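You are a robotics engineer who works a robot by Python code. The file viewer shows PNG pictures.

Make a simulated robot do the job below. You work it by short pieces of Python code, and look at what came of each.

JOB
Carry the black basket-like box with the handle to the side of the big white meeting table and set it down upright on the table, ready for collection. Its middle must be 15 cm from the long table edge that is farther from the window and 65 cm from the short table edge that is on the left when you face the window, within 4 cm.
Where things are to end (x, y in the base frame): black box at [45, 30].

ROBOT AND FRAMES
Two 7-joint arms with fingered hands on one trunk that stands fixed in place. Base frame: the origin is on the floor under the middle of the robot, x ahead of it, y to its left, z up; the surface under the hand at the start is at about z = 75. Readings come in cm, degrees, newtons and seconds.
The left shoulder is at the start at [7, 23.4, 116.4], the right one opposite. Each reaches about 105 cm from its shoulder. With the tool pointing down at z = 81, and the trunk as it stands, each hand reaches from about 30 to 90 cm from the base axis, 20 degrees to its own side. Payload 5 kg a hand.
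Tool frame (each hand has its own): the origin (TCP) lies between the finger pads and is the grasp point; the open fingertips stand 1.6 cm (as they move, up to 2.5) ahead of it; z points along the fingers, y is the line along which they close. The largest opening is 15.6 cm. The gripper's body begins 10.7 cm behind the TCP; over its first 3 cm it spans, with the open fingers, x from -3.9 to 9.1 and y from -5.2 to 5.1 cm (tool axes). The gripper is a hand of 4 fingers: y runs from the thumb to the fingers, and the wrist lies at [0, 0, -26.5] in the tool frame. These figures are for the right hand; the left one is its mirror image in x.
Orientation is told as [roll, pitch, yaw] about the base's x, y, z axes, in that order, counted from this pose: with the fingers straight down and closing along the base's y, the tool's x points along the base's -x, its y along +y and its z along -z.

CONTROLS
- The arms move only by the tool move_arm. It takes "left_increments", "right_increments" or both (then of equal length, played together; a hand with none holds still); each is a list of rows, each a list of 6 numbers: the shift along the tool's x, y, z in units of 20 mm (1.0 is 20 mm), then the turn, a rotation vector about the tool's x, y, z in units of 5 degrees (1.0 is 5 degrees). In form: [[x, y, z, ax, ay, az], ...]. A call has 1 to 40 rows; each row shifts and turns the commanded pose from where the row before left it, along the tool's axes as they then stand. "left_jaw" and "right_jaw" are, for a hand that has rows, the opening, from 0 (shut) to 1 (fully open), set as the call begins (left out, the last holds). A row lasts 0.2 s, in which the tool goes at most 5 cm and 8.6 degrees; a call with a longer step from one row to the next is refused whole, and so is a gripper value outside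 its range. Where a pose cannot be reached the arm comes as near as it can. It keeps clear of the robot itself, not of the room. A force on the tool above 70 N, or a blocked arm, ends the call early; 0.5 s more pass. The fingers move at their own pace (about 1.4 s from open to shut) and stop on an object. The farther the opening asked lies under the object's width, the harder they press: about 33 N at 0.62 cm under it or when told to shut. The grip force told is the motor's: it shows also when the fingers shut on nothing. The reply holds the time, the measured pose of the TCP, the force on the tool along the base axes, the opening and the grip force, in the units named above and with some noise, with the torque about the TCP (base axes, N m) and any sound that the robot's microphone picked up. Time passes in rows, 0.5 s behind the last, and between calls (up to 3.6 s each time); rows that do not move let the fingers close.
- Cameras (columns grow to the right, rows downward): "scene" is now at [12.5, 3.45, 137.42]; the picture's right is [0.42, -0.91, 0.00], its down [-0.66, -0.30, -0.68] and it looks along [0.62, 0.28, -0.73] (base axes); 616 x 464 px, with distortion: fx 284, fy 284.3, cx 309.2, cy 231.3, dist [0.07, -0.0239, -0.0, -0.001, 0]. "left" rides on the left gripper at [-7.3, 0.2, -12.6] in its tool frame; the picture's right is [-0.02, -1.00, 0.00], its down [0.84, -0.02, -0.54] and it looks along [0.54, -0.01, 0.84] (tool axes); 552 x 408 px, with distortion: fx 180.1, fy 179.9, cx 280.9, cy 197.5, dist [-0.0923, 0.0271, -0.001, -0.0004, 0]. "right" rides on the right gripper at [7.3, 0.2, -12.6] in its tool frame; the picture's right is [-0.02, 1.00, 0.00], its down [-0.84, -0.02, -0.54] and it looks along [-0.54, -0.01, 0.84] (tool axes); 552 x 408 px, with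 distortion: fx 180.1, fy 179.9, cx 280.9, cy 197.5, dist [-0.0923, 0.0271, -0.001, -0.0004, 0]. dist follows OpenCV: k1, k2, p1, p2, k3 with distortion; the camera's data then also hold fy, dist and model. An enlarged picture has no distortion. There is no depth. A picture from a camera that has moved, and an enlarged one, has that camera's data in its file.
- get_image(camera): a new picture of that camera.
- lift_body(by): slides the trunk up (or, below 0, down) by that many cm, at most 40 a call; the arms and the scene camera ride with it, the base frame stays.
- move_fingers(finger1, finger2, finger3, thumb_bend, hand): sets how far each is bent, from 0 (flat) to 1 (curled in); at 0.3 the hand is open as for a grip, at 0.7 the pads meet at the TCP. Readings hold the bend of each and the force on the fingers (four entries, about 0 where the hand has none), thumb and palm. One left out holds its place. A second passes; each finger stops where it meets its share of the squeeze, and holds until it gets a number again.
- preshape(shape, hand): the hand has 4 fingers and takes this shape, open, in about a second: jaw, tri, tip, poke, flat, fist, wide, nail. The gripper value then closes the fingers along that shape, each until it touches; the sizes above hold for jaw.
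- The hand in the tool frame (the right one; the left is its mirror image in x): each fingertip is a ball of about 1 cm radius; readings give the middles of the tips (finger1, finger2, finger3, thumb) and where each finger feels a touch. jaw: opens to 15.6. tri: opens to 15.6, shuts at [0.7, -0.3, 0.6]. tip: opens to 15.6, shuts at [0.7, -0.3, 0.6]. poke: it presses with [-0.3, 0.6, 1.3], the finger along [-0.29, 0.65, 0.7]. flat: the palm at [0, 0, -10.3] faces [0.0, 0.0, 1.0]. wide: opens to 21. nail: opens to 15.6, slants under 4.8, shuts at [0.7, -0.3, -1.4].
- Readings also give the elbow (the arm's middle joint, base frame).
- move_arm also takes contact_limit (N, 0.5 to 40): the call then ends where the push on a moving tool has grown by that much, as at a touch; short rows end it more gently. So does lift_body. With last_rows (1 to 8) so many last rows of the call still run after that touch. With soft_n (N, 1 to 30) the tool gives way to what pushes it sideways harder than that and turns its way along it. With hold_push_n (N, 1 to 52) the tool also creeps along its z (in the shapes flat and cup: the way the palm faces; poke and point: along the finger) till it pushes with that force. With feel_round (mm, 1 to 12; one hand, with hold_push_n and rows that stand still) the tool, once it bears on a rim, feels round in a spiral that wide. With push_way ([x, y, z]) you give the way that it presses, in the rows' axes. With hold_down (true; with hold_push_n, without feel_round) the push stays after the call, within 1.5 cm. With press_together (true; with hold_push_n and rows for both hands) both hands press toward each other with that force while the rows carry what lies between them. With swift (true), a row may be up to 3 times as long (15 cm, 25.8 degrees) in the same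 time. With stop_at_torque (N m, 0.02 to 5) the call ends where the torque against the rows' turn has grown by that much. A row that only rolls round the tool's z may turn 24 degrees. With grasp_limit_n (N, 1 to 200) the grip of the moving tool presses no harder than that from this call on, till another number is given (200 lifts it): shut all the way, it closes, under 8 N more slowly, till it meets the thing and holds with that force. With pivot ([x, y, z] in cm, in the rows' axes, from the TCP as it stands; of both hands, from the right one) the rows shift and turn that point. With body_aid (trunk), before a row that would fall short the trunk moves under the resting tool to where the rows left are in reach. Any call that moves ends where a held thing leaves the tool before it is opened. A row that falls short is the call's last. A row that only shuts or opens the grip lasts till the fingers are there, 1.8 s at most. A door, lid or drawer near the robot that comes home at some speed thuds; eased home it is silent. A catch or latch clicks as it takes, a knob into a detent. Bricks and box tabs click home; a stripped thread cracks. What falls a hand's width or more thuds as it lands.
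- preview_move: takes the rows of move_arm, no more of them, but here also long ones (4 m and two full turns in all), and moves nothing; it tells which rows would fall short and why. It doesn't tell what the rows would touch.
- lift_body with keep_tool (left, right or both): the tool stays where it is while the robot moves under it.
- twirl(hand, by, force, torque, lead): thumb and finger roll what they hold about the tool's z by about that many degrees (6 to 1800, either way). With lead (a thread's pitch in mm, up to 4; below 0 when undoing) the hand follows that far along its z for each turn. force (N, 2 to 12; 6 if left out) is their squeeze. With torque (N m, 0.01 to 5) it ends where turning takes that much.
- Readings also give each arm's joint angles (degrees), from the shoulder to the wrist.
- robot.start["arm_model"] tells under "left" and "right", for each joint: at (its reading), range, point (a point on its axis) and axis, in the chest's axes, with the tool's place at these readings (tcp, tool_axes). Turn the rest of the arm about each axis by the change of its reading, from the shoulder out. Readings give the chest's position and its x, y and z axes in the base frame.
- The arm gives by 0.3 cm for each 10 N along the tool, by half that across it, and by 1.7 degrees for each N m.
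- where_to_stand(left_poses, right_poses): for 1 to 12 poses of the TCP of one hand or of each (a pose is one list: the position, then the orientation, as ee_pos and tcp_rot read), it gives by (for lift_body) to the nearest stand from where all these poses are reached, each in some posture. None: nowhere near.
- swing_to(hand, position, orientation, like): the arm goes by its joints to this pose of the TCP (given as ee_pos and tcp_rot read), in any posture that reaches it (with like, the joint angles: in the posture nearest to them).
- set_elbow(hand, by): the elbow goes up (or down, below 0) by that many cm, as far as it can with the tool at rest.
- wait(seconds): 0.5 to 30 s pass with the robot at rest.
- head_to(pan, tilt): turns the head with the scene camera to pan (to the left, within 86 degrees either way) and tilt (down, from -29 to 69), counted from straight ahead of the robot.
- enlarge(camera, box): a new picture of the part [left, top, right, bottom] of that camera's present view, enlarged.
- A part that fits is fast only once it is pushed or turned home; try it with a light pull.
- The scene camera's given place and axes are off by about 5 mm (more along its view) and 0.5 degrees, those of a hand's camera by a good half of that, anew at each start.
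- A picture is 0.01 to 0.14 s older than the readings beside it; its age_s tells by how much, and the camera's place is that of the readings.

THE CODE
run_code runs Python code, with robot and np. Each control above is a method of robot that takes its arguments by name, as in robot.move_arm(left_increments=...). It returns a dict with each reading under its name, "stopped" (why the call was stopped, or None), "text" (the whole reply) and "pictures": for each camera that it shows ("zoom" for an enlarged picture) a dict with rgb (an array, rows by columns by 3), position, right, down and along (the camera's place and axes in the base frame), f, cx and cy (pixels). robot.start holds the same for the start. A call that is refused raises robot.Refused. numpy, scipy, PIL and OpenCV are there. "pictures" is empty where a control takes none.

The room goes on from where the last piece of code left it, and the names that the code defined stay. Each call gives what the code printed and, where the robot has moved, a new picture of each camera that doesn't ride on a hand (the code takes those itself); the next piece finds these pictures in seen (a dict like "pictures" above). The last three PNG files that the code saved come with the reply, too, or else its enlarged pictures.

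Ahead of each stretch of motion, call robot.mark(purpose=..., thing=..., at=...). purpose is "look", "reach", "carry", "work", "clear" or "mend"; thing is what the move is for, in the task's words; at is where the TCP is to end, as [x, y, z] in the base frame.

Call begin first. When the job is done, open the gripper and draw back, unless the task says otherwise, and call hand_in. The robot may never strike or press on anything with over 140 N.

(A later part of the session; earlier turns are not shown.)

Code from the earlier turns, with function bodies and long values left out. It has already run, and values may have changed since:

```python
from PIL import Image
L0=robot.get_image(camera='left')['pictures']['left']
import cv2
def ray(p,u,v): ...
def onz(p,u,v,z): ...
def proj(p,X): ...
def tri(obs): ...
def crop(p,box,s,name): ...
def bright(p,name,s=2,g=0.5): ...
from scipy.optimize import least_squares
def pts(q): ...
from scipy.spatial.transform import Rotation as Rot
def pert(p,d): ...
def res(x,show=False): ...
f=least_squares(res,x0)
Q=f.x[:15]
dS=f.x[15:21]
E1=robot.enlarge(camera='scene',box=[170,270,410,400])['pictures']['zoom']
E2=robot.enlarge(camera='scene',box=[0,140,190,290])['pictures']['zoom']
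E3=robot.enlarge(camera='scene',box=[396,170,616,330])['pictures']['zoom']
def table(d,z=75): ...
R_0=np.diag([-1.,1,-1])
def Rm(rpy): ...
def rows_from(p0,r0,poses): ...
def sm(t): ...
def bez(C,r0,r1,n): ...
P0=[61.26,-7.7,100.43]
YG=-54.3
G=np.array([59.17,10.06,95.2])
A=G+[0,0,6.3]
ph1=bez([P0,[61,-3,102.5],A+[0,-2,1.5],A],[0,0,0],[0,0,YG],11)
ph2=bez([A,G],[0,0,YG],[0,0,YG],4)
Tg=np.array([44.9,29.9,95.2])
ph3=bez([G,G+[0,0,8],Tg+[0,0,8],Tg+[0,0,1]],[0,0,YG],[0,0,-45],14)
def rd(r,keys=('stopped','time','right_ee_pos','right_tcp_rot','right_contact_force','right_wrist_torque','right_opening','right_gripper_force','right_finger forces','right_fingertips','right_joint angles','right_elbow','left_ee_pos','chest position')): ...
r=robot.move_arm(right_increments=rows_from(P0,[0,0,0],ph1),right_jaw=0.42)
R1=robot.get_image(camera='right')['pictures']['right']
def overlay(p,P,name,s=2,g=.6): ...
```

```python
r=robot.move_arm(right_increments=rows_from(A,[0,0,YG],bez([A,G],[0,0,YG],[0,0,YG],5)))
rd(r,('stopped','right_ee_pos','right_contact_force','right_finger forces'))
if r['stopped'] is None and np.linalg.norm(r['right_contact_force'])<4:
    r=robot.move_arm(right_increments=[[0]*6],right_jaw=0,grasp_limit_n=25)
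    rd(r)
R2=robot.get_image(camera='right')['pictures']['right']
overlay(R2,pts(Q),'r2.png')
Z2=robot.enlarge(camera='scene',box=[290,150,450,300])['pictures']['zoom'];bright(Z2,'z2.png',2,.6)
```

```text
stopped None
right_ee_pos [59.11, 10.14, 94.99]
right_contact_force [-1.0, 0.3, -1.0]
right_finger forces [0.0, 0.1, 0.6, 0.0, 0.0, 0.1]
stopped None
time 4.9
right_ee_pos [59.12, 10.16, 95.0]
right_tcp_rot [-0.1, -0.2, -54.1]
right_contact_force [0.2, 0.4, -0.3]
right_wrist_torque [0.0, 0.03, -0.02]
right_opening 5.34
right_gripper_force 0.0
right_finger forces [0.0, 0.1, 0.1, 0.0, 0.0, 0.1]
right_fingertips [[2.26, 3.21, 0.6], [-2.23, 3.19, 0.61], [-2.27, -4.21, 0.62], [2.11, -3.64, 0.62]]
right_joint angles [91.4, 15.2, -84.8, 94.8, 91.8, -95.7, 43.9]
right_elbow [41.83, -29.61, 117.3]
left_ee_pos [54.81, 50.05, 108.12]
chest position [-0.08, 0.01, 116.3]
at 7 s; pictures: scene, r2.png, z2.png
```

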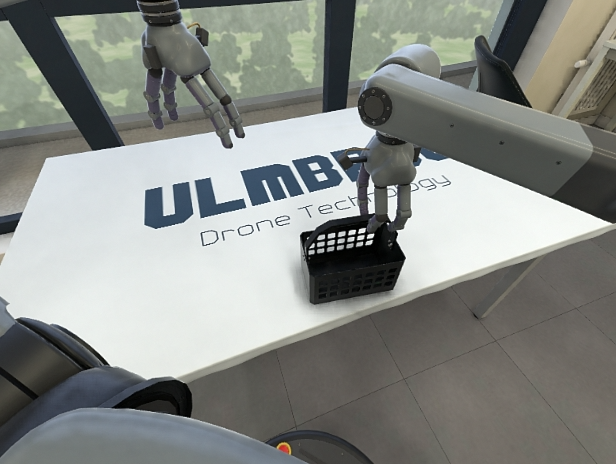

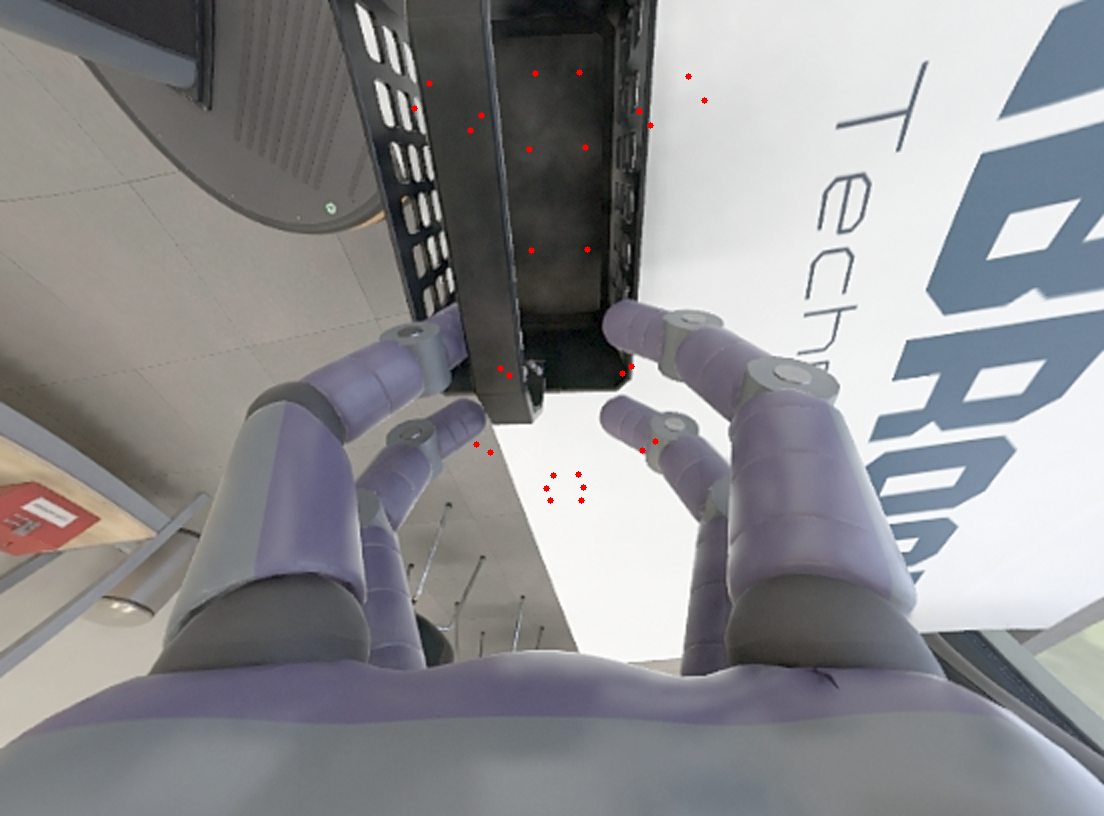

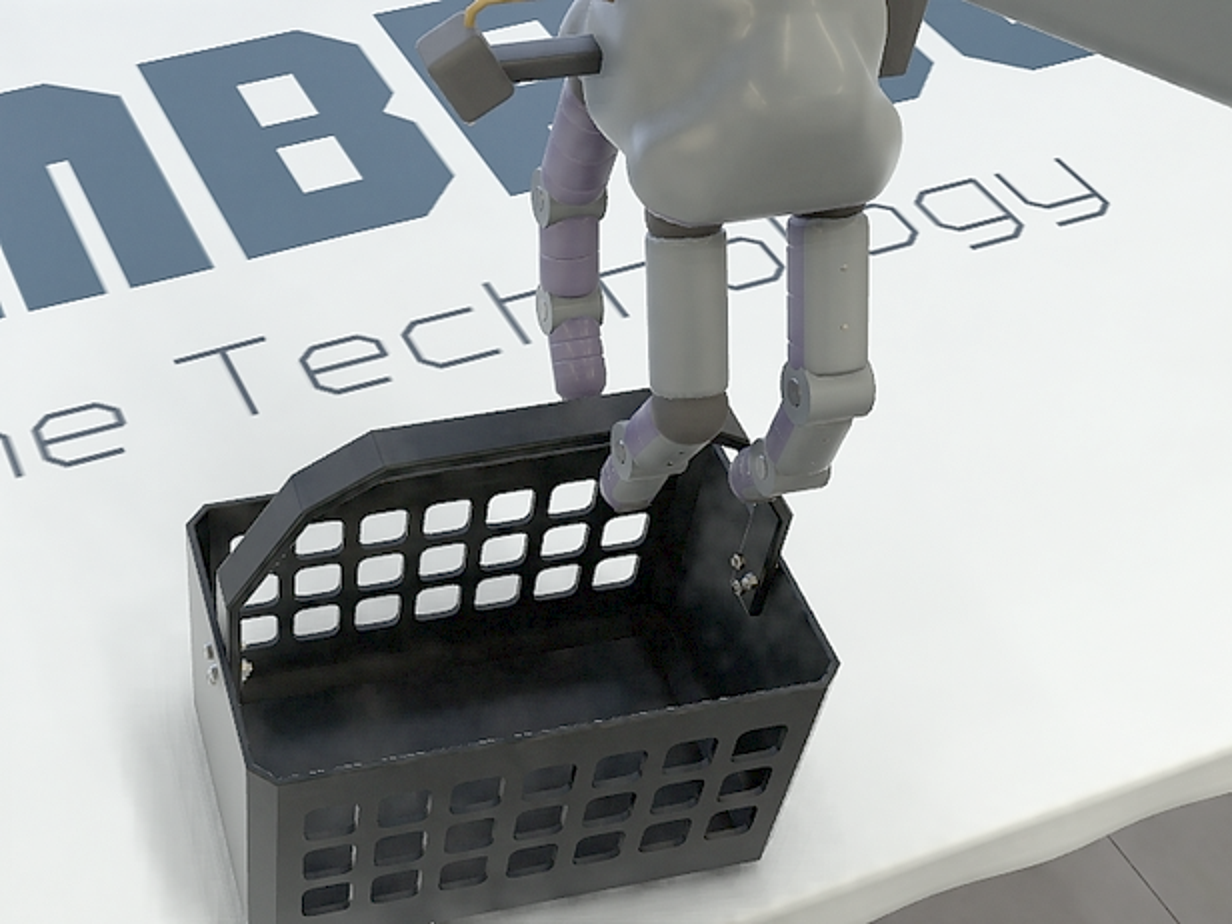

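```python
print(r['text'])
g=robot.get_image(camera='right');R3=g['pictures']['right'];print(g['text'])
overlay(R3,{},'r3.png')
Z3=robot.enlarge(camera='scene',box=[280,185,440,315])['pictures']['zoom'];bright(Z3,'z3.png',2,.5)
ZL3=robot.enlarge(camera='left',box=[370,20,552,190])['pictures']['zoom'];bright(ZL3,'zl3.png',2,.5)
```

```text
time: 4.9
left_ee_pos: [54.81, 50.05, 108.12]
left_tcp_rot: [0.0, -0.1, 0.1]
left_contact_force: [0.2, -0.8, -0.1]
left_mean force: [0.01, -0.2, 0.06]
left_wrist_torque: [0.02, -0.02, 0.02]
left_opening: 15.57
left_gripper_force: 0.1
left_shape: jaw
left_bend: [0.3, 0.3, 0.3, 0.3]
left_finger forces: [0.0, 0.1, 0.0, 0.0, 0.1, 0.0]
left_fingertips: [[-2.16, 8.81, 0.66], [2.22, 8.81, 0.56], [2.2, -8.84, 0.62], [-2.22, -8.81, 0.56]]
left_joint angles: [-10.4, 114.0, 13.9, 86.1, -66.6, 93.9, -87.9]
left_elbow: [12.99, 55.05, 130.41]
right_ee_pos: [59.12, 10.16, 95.0]
right_tcp_rot: [-0.1, -0.2, -54.1]
right_contact_force: [0.2, 0.4, -0.3]
right_mean force: [-0.37, -0.26, -0.1]
right_wrist_torque: [0.0, 0.03, -0.02]
right_opening: 5.34
right_gripper_force: 0.0
right_shape: jaw
right_bend: [0.59, 0.59, 0.53, 0.56]
right_finger forces: [0.0, 0.1, 0.1, 0.0, 0.0, 0.1]
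right_fingertips: [[2.26, 3.21, 0.6], [-2.23, 3.19, 0.61], [-2.27, -4.21, 0.62], [2.11, -3.64, 0.62]]
right_joint angles: [91.4, 15.2, -84.8, 94.8, 91.8, -95.7, 43.9]
right_elbow: [41.83, -29.61, 117.3]
right joints allow a turn about the tool's z of: [130.0, -210.0]
trunk travel left (down, up): [-55.0, 39.0]
chest position: [-0.08, 0.01, 116.3]
chest axes: [[1.0, 0.0, -0.0001], [0.0, 1.0, -0.0002], [0.0001, 0.0002, 1.0]]
head pan, tilt: [24.6, 46.8]
taken
at 7 s; pictures: r3.png, z3.png, zl3.png
```

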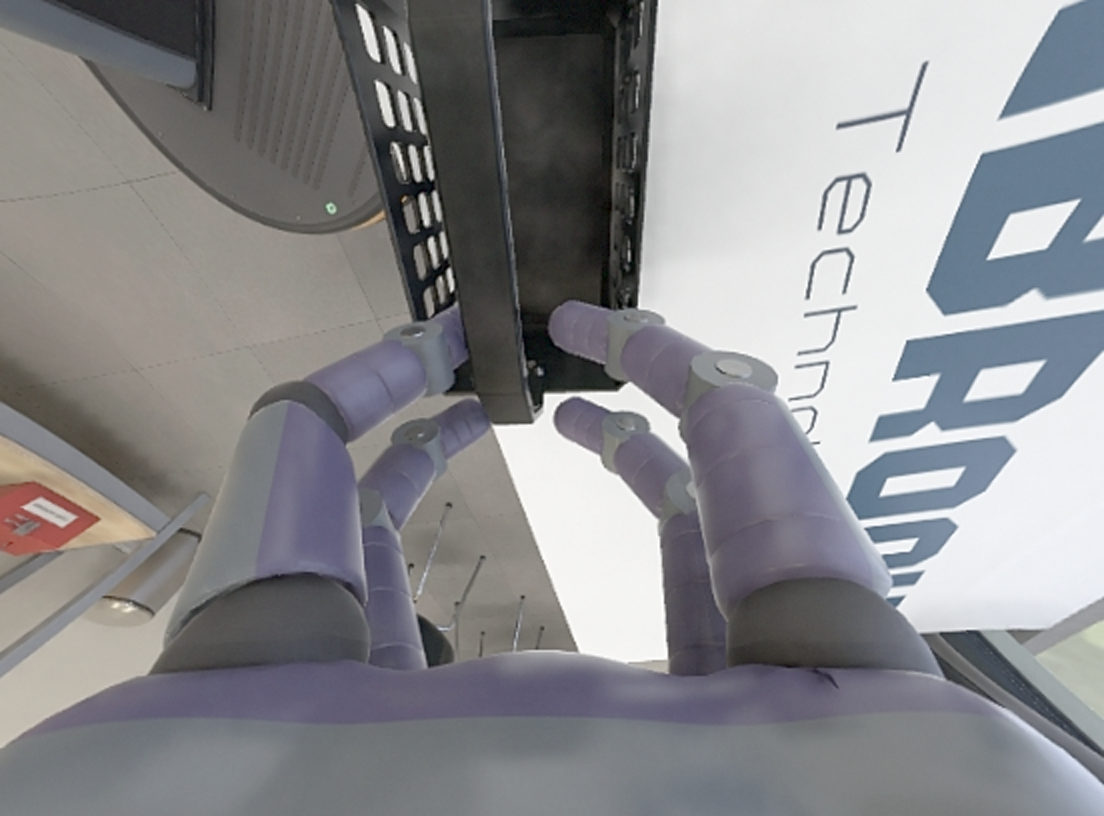

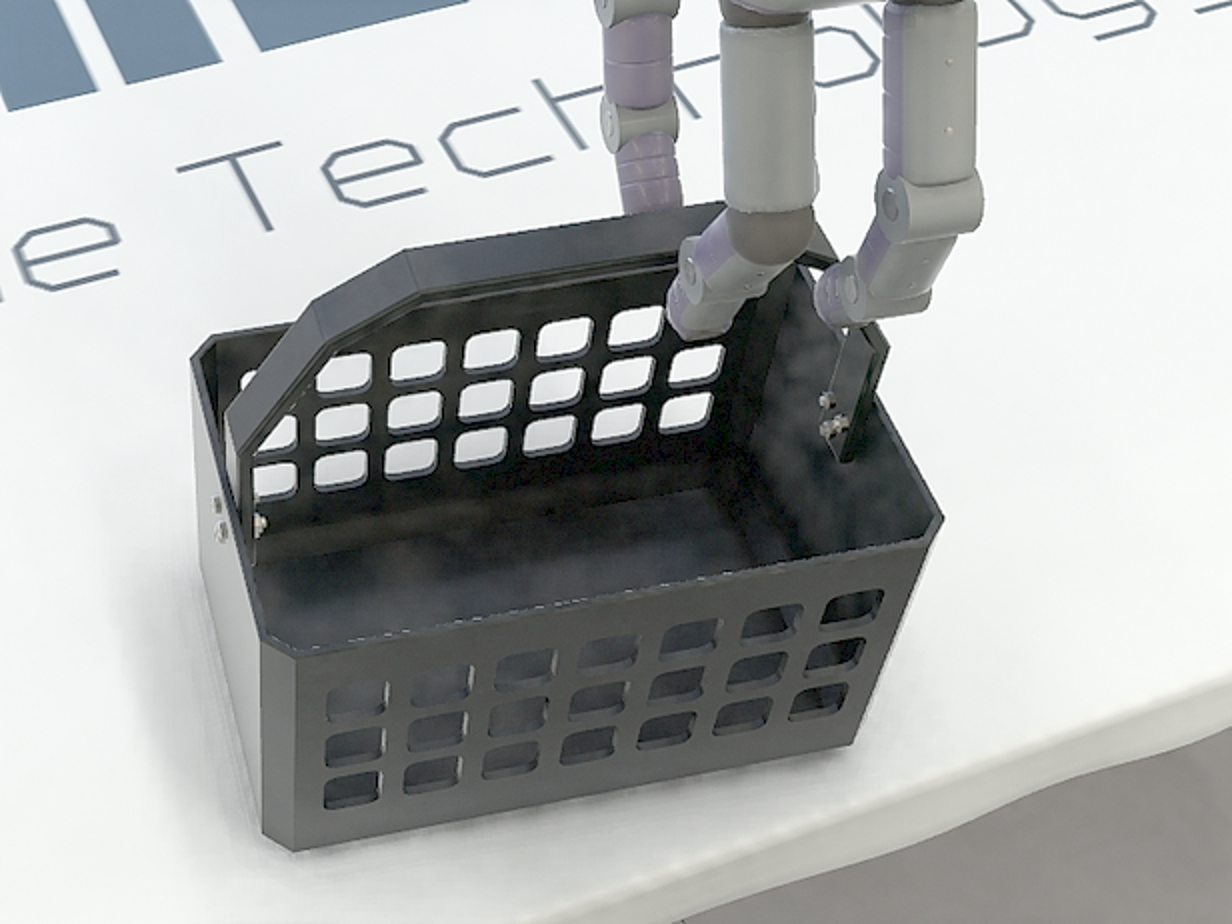

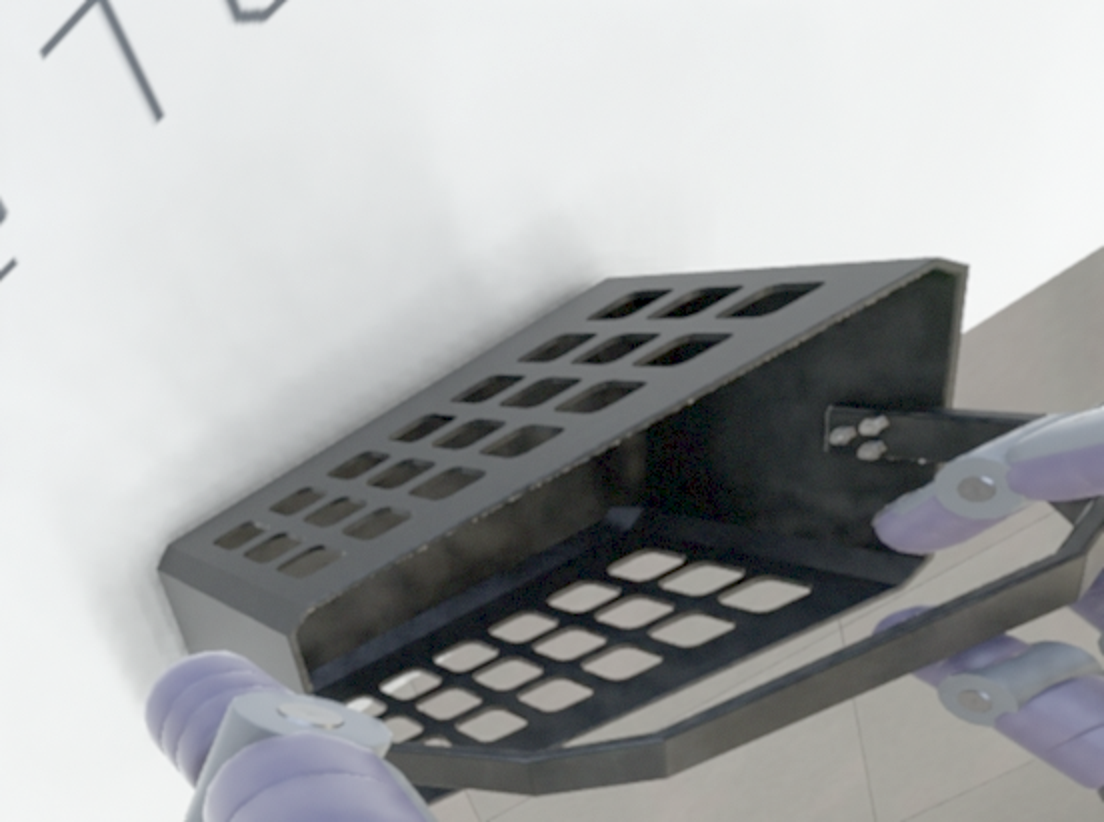

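```python
Ql=Q.copy();Ql[:3]=[0,0,np.pi/2]
Ploc=pts(Ql)   # local frame: +y = left end, +x = back
def posed(x):
    R=Rot.from_euler('xyz',[x[4],x[5],x[3]-90],degrees=True).as_matrix()
    return {k:R@(v-[0,0,75])+[x[0],x[1],75+x[2]] for k,v in Ploc.items()}
dR=f.x[21:27];dL=f.x[27:33]
def fitpose(views,x0):
    def rs(x):
        P=posed(x);return np.concatenate([proj(pc,P[k])[0]-(np.array(uv)/2-.25) for pc,o in views for k,uv in o.items()])
    ff=least_squares(rs,x0);print('pose',ff.x,'rms',np.sqrt(np.mean(ff.fun**2)),'max',np.abs(ff.fun).max());return ff.x
o3=dict(flbotL=(296,851),flbotS=(263,832),frbotL=(853,743),fltopL=(296,658),fltopS=(260,640),frtopL=(931,541),frtopS=(944,516),bltopS=(190,358),bltopL=(211,335),h1bl=(404,249),h1fl=(420,291),h2bl=(312,301),h2fl=(327,343),h3bl=(226,410),h3fl=(239,455),h3fr=(889,348))
oL3=dict(blbotL=(169,545),blbotS=(158,569),bltopL=(304,609),bltopS=(291,636),brbotL=(607,279),brtopL=(937,258),brtopS=(969,266),h2bl=(530,762),h2fl=(532,794),h1bl=(664,741),h1fl=(665,777),h1br=(1085,553),h1fr=(1078,598))
x0=[55,13,0,125,0,0]
fitpose([(pert(Z3,dS),o3)],x0);fitpose([(pert(ZL3,dL),oL3)],x0)
X3=fitpose([(pert(Z3,dS),o3),(pert(ZL3,dL),oL3)],x0)
P3=posed(X3);overlay(R3,P3,'r3.png')
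Rt=Rm([0,0,YG]);tcp=np.array([59.12,10.16,95.0])
for k in P3:
    if k[0]=='h':print(k,Rt.T@(P3[k]-tcp))
```

```text
pose [ 54.19  13.06  -0.   126.65  -0.02  -0.09] rms 0.5728833984617108 max 2.0052720609883465
pose [ 54.13  12.97   0.04 126.82  -0.26   0.3 ] rms 0.6305605530281859 max 1.5276218304734925
pose [ 54.16  13.04   0.01 126.67  -0.08  -0.  ] rms 0.6608071936036735 max 2.1331720830660856
h1bl [10.42 -1.59 -1.29]
h2bl [13.13 -1.64  0.31]
h3bl [15.78 -1.68  4.78]
h1fl [10.4  -3.27 -1.29]
h2fl [13.1  -3.32  0.31]
h3fl [15.75 -3.36  4.78]
h1br [ 0.12 -1.42 -1.31]
h2br [-2.59 -1.37  0.28]
h3br [-5.25 -1.32  4.75]
h1fr [ 0.1  -3.1  -1.31]
h2fr [-2.61 -3.05  0.28]
h3fr [-5.28 -3.01  4.75]
at 7 s; pictures: r3.png
```

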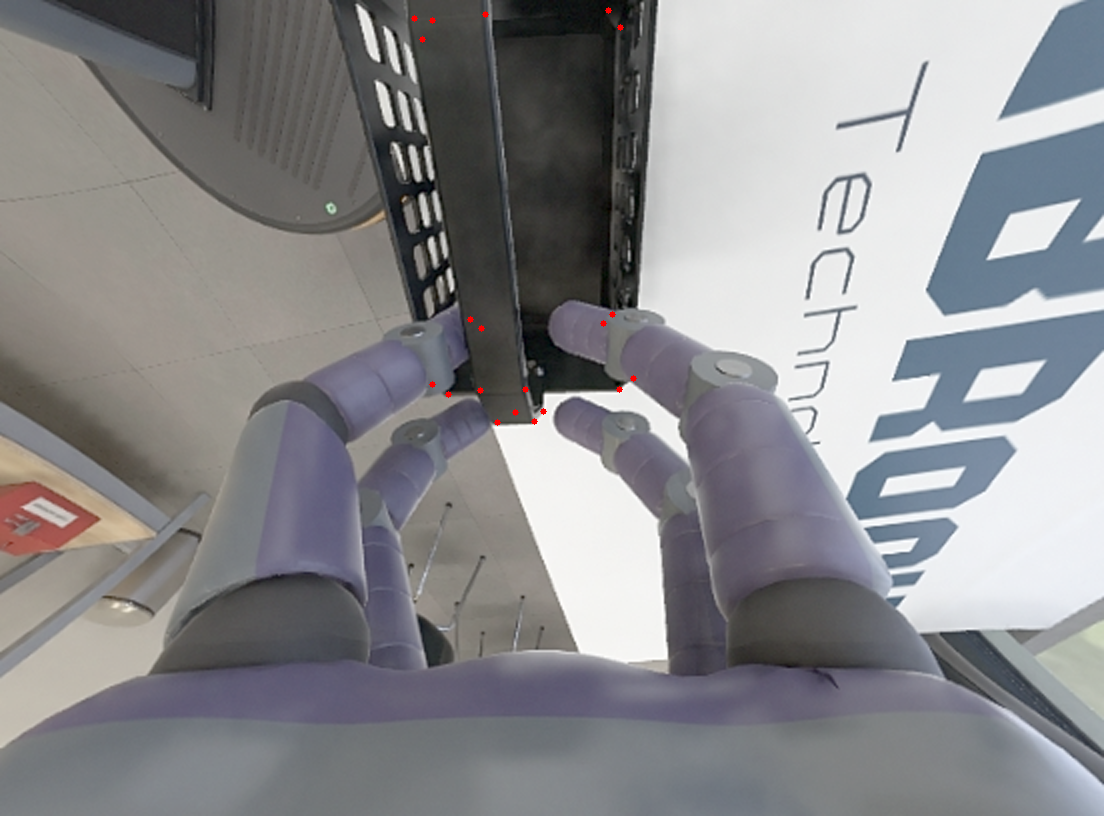

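```python
YG2=X3[3]-180
G2=np.array([X3[0],X3[1],95.25])
robot.mark(purpose='mend',thing='black box with the handle',at=[float(v) for v in G2])
ey=Rt[:,1]
path=bez([G,G-2.2*ey,G2],[0,0,YG],[0,0,YG2],6)
r=robot.move_arm(right_increments=rows_from(G,[0,0,YG],path),right_jaw=0.42)
rd(r)
R4=robot.get_image(camera='right')['pictures']['right']
overlay(R4,P3,'r4.png')
Z4=robot.enlarge(camera='scene',box=[280,185,440,315])['pictures']['zoom'];overlay(pert(Z4,dS),P3,'z4.png')
```

```text
stopped None
time 8.3
right_ee_pos [54.09, 12.9, 95.26]
right_tcp_rot [0.1, -0.2, -53.4]
right_contact_force [-0.4, -0.7, 0.0]
right_wrist_torque [-0.01, 0.03, 0.01]
right_opening 6.46
right_gripper_force 0.2
right_finger forces [0.0, 0.1, 0.0, 0.0, 0.0, 0.0]
right_fingertips [[2.19, 4.19, 0.67], [-2.27, 4.15, 0.77], [-2.18, -4.18, 0.56], [2.23, -4.21, 0.61]]
right_joint angles [91.4, 13.7, -84.7, 100.8, 92.3, -95.4, 50.6]
right_elbow [41.99, -28.46, 117.59]
left_ee_pos [54.81, 50.05, 108.12]
chest position [-0.07, 0.05, 116.43]
at 8 s; pictures: scene, r4.png, z4.png
```

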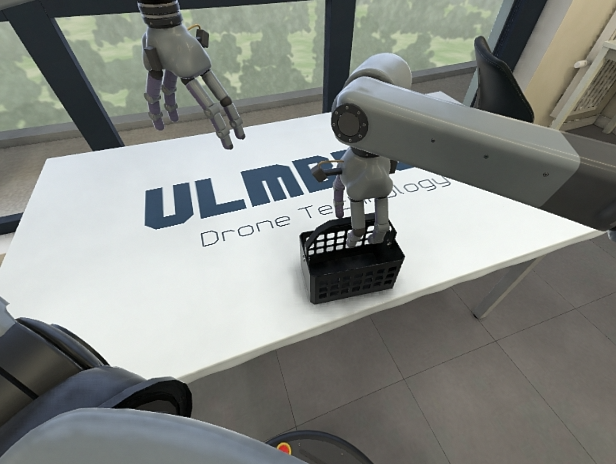

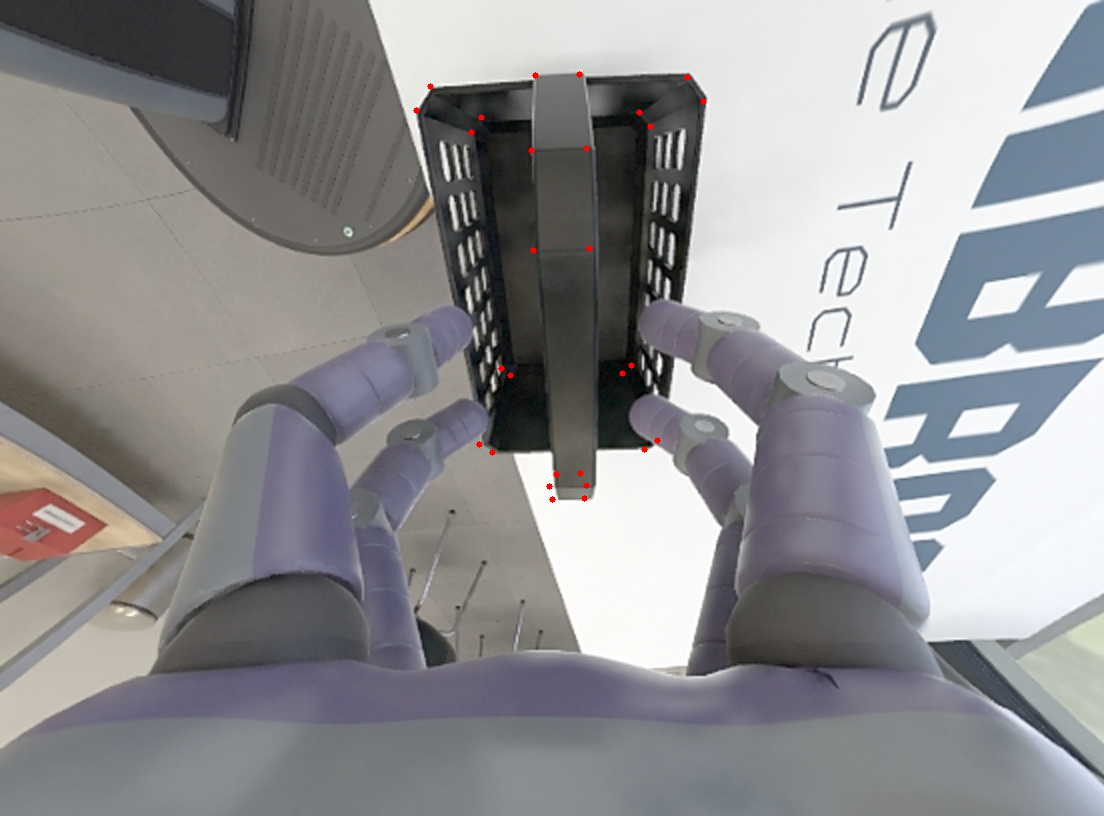

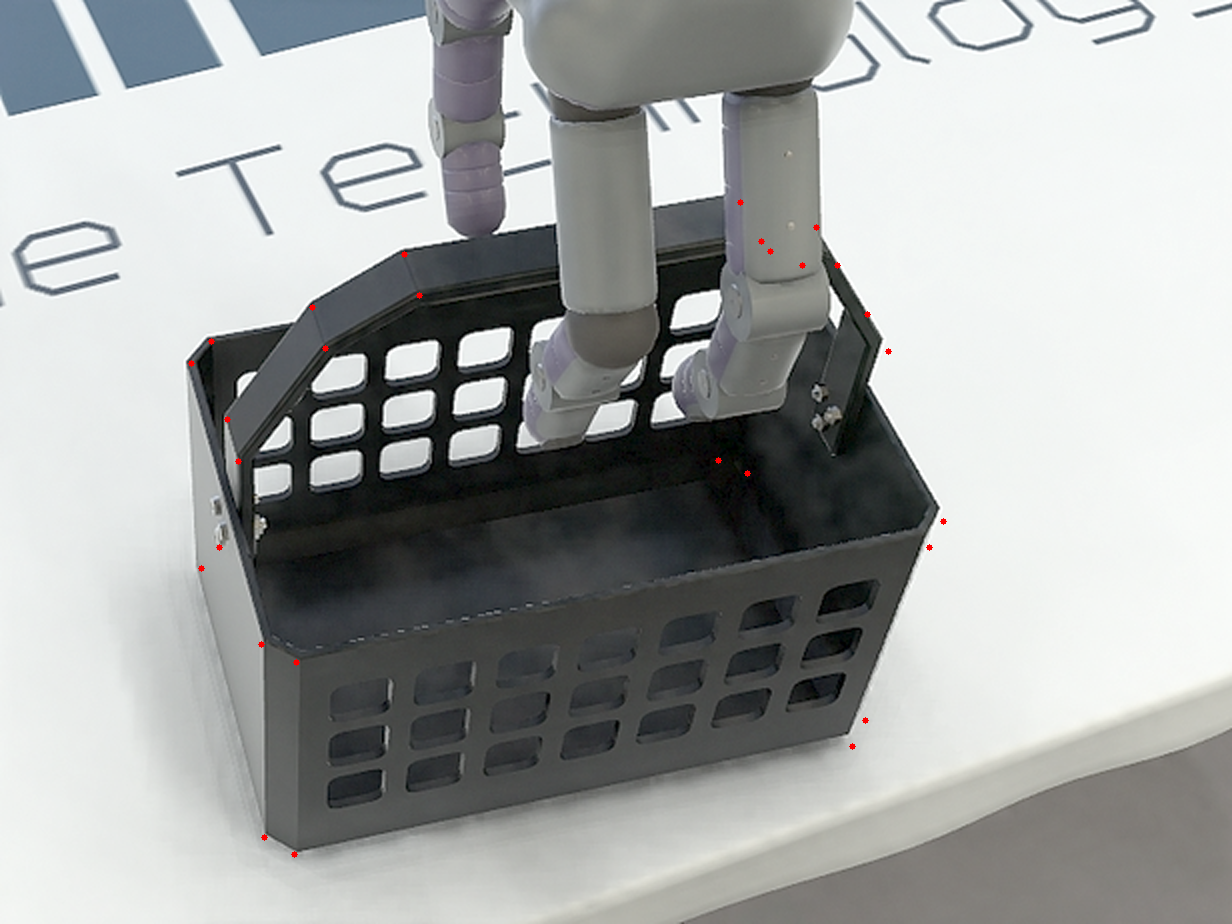

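```python
robot.mark(purpose='reach',thing='black box with the handle',at=[float(v) for v in G2])
r=robot.move_arm(right_increments=[[0]*6]*5,right_jaw=0)
rd(r);print([l for l in r['text'].split('\n') if 'touch' in l or 'sound' in l])
R5=robot.get_image(camera='right')['pictures']['right']
overlay(R5,P3,'r5.png')
Z5=robot.enlarge(camera='scene',box=[280,185,440,315])['pictures']['zoom'];overlay(pert(Z5,dS),P3,'z5.png')
```

```text
stopped None
time 12.3
right_ee_pos [53.99, 13.01, 95.2]
right_tcp_rot [0.1, -0.2, -53.4]
right_contact_force [0.1, 1.0, 0.1]
right_wrist_torque [-0.03, -0.01, 0.0]
right_opening 0.26
right_gripper_force 25.2
right_finger forces [0.1, 0.1, 0.1, 0.0, 0.0, 0.0]
right_fingertips [[2.19, 0.58, 0.35], [-2.2, 0.92, 0.4], [-2.22, -0.38, 0.38], [2.23, -0.71, 0.45]]
right_joint angles [91.3, 13.7, -84.7, 100.8, 92.3, -95.3, 50.7]
right_elbow [41.99, -28.46, 117.59]
left_ee_pos [54.83, 50.05, 108.11]
chest position [-0.05, 0.05, 116.43]
[]
at 12 s; pictures: scene, r5.png, z5.png
```

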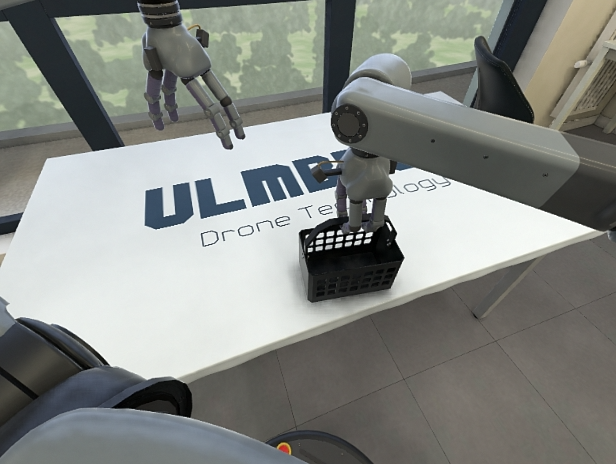

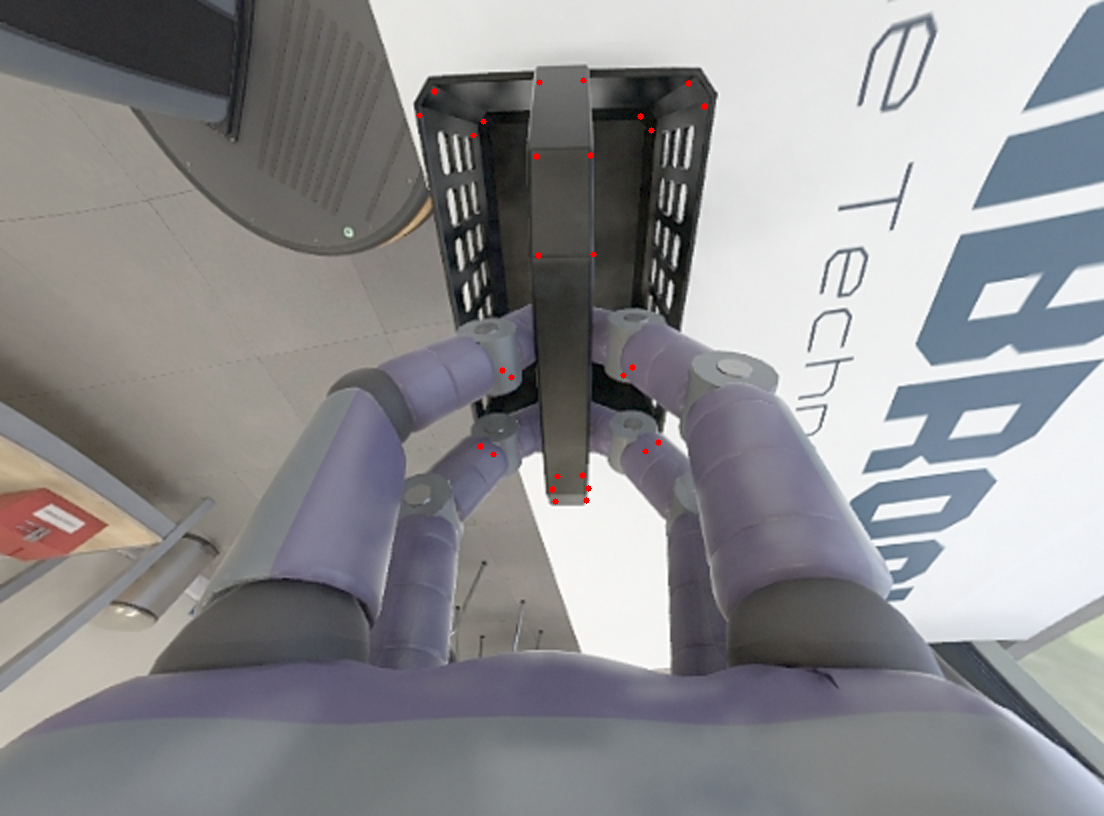

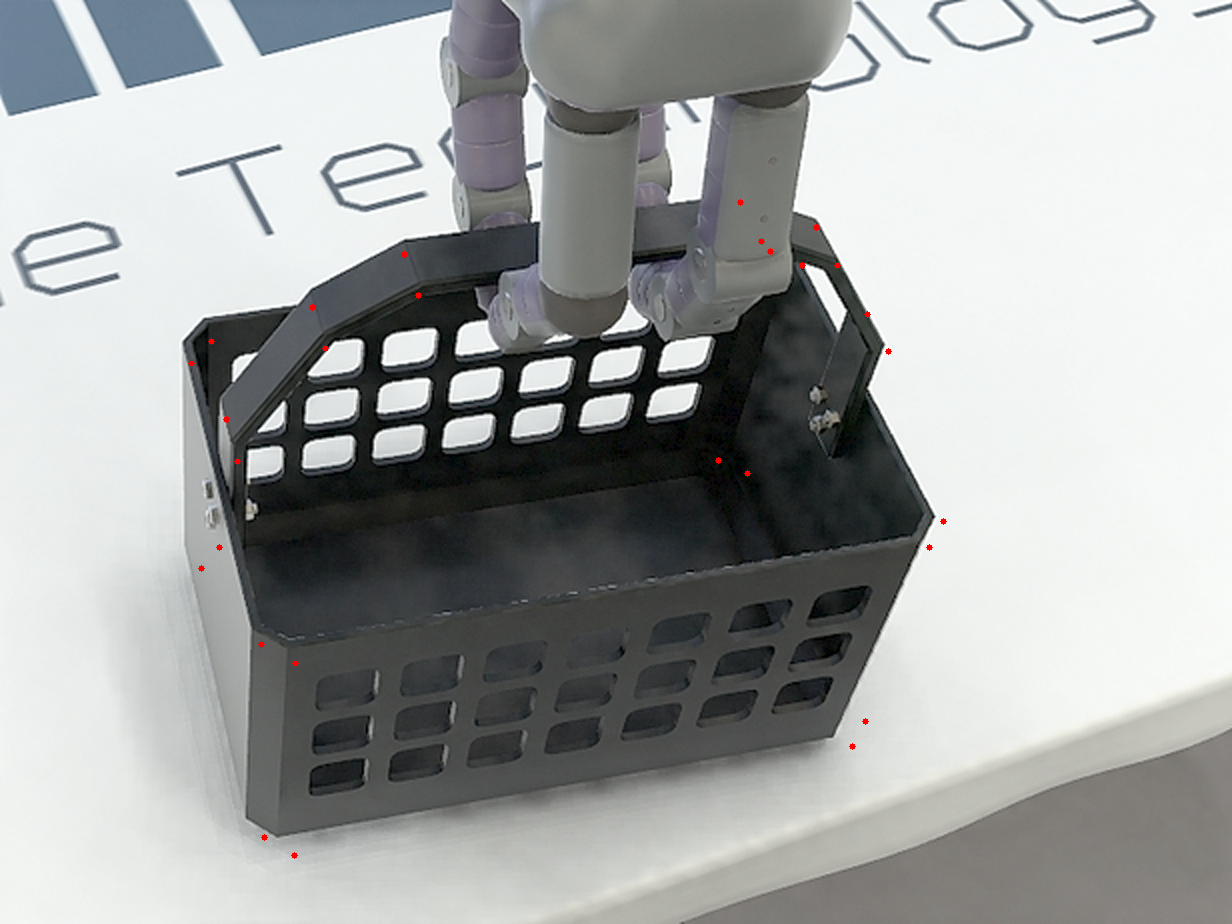

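```python
o5=dict(flbotL=(277,836),flbotS=(247,817),frbotL=(835,736),fltopL=(286,645),fltopS=(253,629),frtopL=(921,540),frtopS=(934,516),bltopS=(183,342),bltopL=(205,318),h1bl=(403,240),h1fl=(419,282),h2bl=(310,291),h2fl=(326,333),h3bl=(220,400),h3fl=(235,443),h3fr=(884,345))
X5=fitpose([(pert(Z5,dS),o5)],X3)
print(r['right_mean force'])
off=X5[:2]-np.array(r['right_ee_pos'][:2]);print(off)
T2=np.array([44.9,29.9,95.25])
car=bez([G2,G2+[0,0,7.5],T2+[0,0,7.5],T2+[0,0,1.5]],[0,0,YG2],[0,0,-45],18)
print(np.array([c[0] for c in car]))
print(robot.preview_move(right_increments=rows_from(G2,[0,0,YG2],car))['text'])
```

```text
pose [ 54.33  13.72   0.45 126.48   1.17  -1.4 ] rms 0.5584585387122984 max 1.648310787490118
[0.03, 0.15, 0.03]
[0.34 0.71]
[[ 54.16  13.04  95.45]
 [ 54.13  13.1   96.  ]
 [ 54.02  13.3   96.79]
 [ 53.76  13.78  97.73]
 [ 53.3   14.61  98.7 ]
 [ 52.62  15.85  99.6 ]
 [ 51.73  17.47 100.33]
 [ 50.67  19.39 100.83]
 [ 49.53  21.47 101.06]
 [ 48.39  23.55 101.02]
 [ 47.34  25.47 100.71]
 [ 46.45  27.09 100.18]
 [ 45.76  28.33  99.49]
 [ 45.31  29.16  98.73]
 [ 45.04  29.64  97.98]
 [ 44.93  29.84  97.35]
 [ 44.9   29.9   96.91]
 [ 44.9   29.9   96.75]]
every row is in reach
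right fingertips at the last pose, as now bent (base frame): [[43.7, 31.9, 96.3], [47.0, 29.0, 96.3], [46.1, 28.0, 96.3], [42.8, 30.9, 96.3]]
at 12 s; pictures: scene
```

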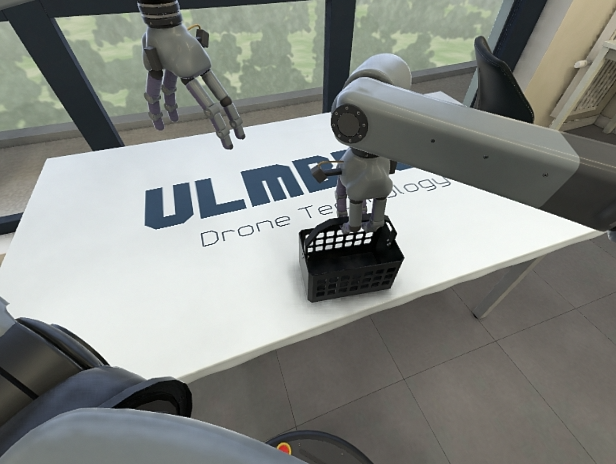

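```python
T2=np.array([44.7,29.45,95.25])
car=bez([G2,G2+[0,0,7.5],T2+[0,0,7.5],T2+[0,0,1.5]],[0,0,YG2],[0,0,-45],18)
robot.mark(purpose='carry',thing='black box with the handle',at=[44.7,29.45,94.6])
r=robot.move_arm(right_increments=rows_from(G2,[0,0,YG2],car))
rd(r);print([l for l in r['text'].split('\n') if 'touch' in l or 'sound' in l])
R6=robot.get_image(camera='right')['pictures']['right']
P6=posed([44.9,29.9,2,135,0,0])
overlay(R6,P6,'r6.png')
Z6=robot.enlarge(camera='scene',box=[180,200,360,345])['pictures']['zoom'];overlay(pert(Z6,dS),P6,'z6.png')
```

```text
stopped None
time 16.2
right_ee_pos [44.71, 29.35, 96.8]
right_tcp_rot [0.1, 0.2, -45.3]
right_contact_force [-0.2, -0.1, -3.5]
right_wrist_torque [-0.04, 0.01, -0.01]
right_opening 0.26
right_gripper_force 25.5
right_finger forces [0.0, 0.0, 0.1, 0.1, 0.0, 0.0]
right_fingertips [[2.19, 0.58, 0.35], [-2.2, 0.92, 0.4], [-2.22, -0.38, 0.38], [2.23, -0.71, 0.45]]
right_joint angles [94.0, -10.5, -84.1, 87.4, 93.9, -95.3, 53.7]
right_elbow [40.83, -13.6, 119.29]
left_ee_pos [54.83, 50.07, 108.11]
chest position [0.07, 0.12, 116.36]
[]
at 16 s; pictures: scene, r6.png, z6.png
```

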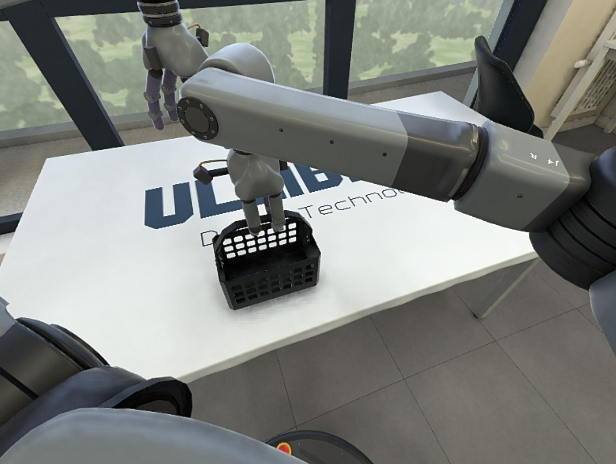

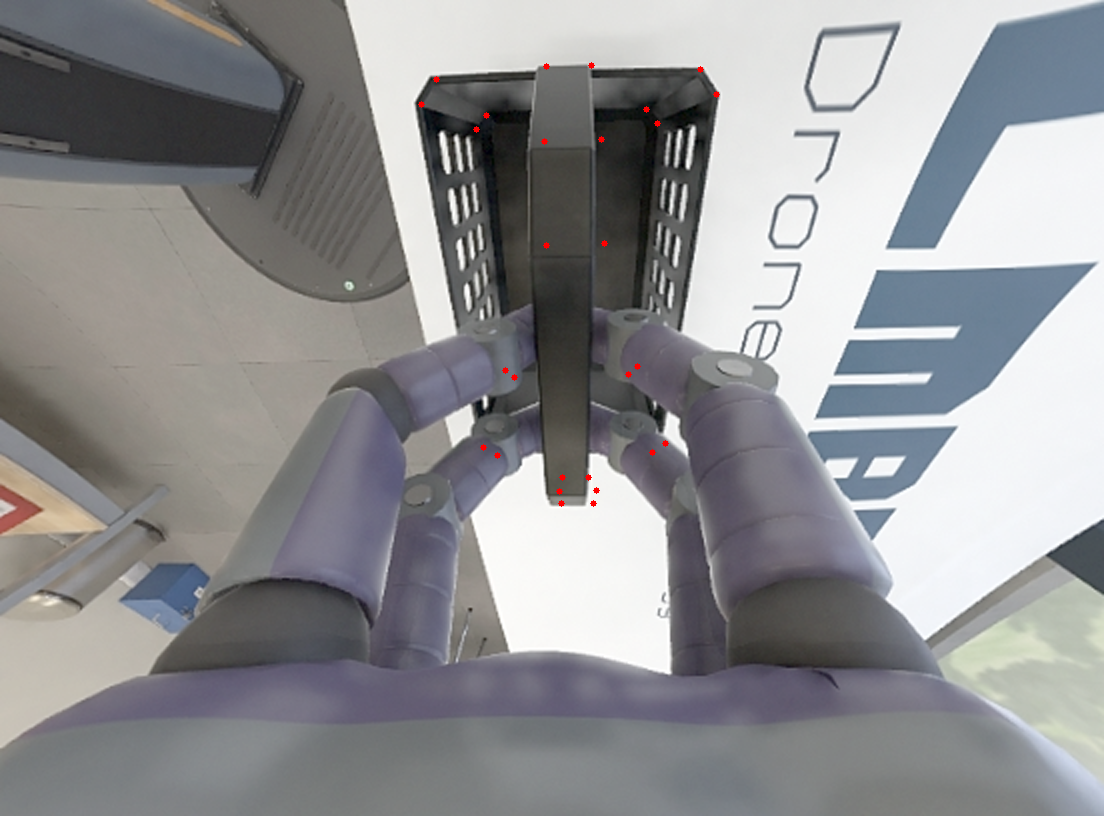

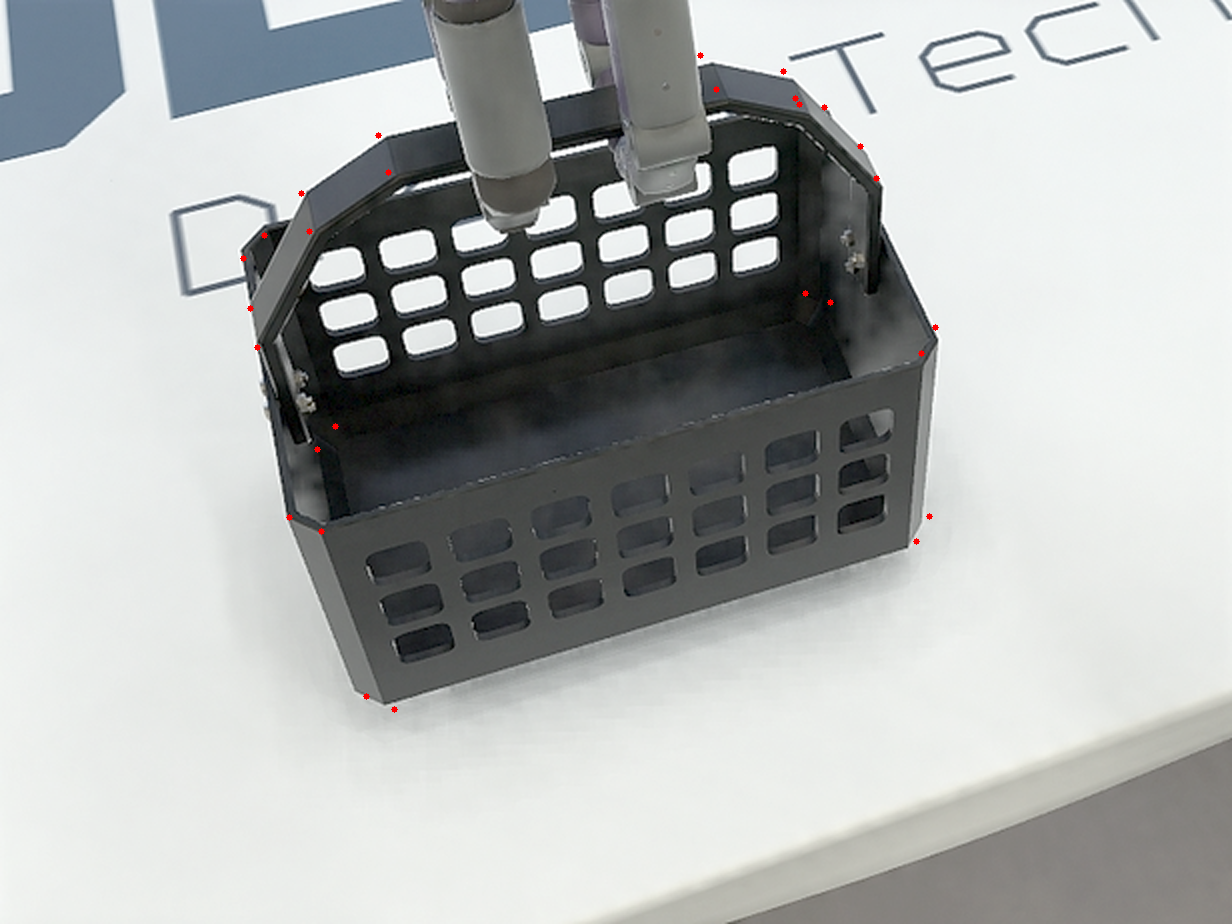

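```python
rows=[[0,0,d/2,0,0,0] for d in(.45,.45,.4,.3,.25,.2,.15,.15)]
r=robot.move_arm(right_increments=rows,contact_limit=3.5)
rd(r);print([l for l in r['text'].split('\n') if 'touch' in l or 'sound' in l])
P7=posed([44.9,29.9,0,135,0,0])
Z7=robot.enlarge(camera='scene',box=[180,200,360,345])['pictures']['zoom'];overlay(pert(Z7,dS),P7,'z7.png')
```

```text
stopped None
time 18.1
right_ee_pos [44.84, 29.48, 94.49]
right_tcp_rot [0.1, 0.2, -45.3]
right_contact_force [0.2, 0.0, -0.2]
right_wrist_torque [-0.04, 0.02, 0.0]
right_opening 0.26
right_gripper_force 25.2
right_finger forces [0.1, 0.0, 0.0, 0.0, 0.0, 0.1]
right_fingertips [[2.19, 0.58, 0.35], [-2.2, 0.92, 0.4], [-2.22, -0.38, 0.38], [2.23, -0.71, 0.45]]
right_joint angles [93.3, -10.4, -86.4, 87.8, 93.3, -93.0, 53.7]
right_elbow [41.1, -13.62, 118.34]
left_ee_pos [54.81, 50.05, 108.12]
chest position [-0.05, 0.01, 116.42]
[]
at 18 s; pictures: scene, z7.png
```

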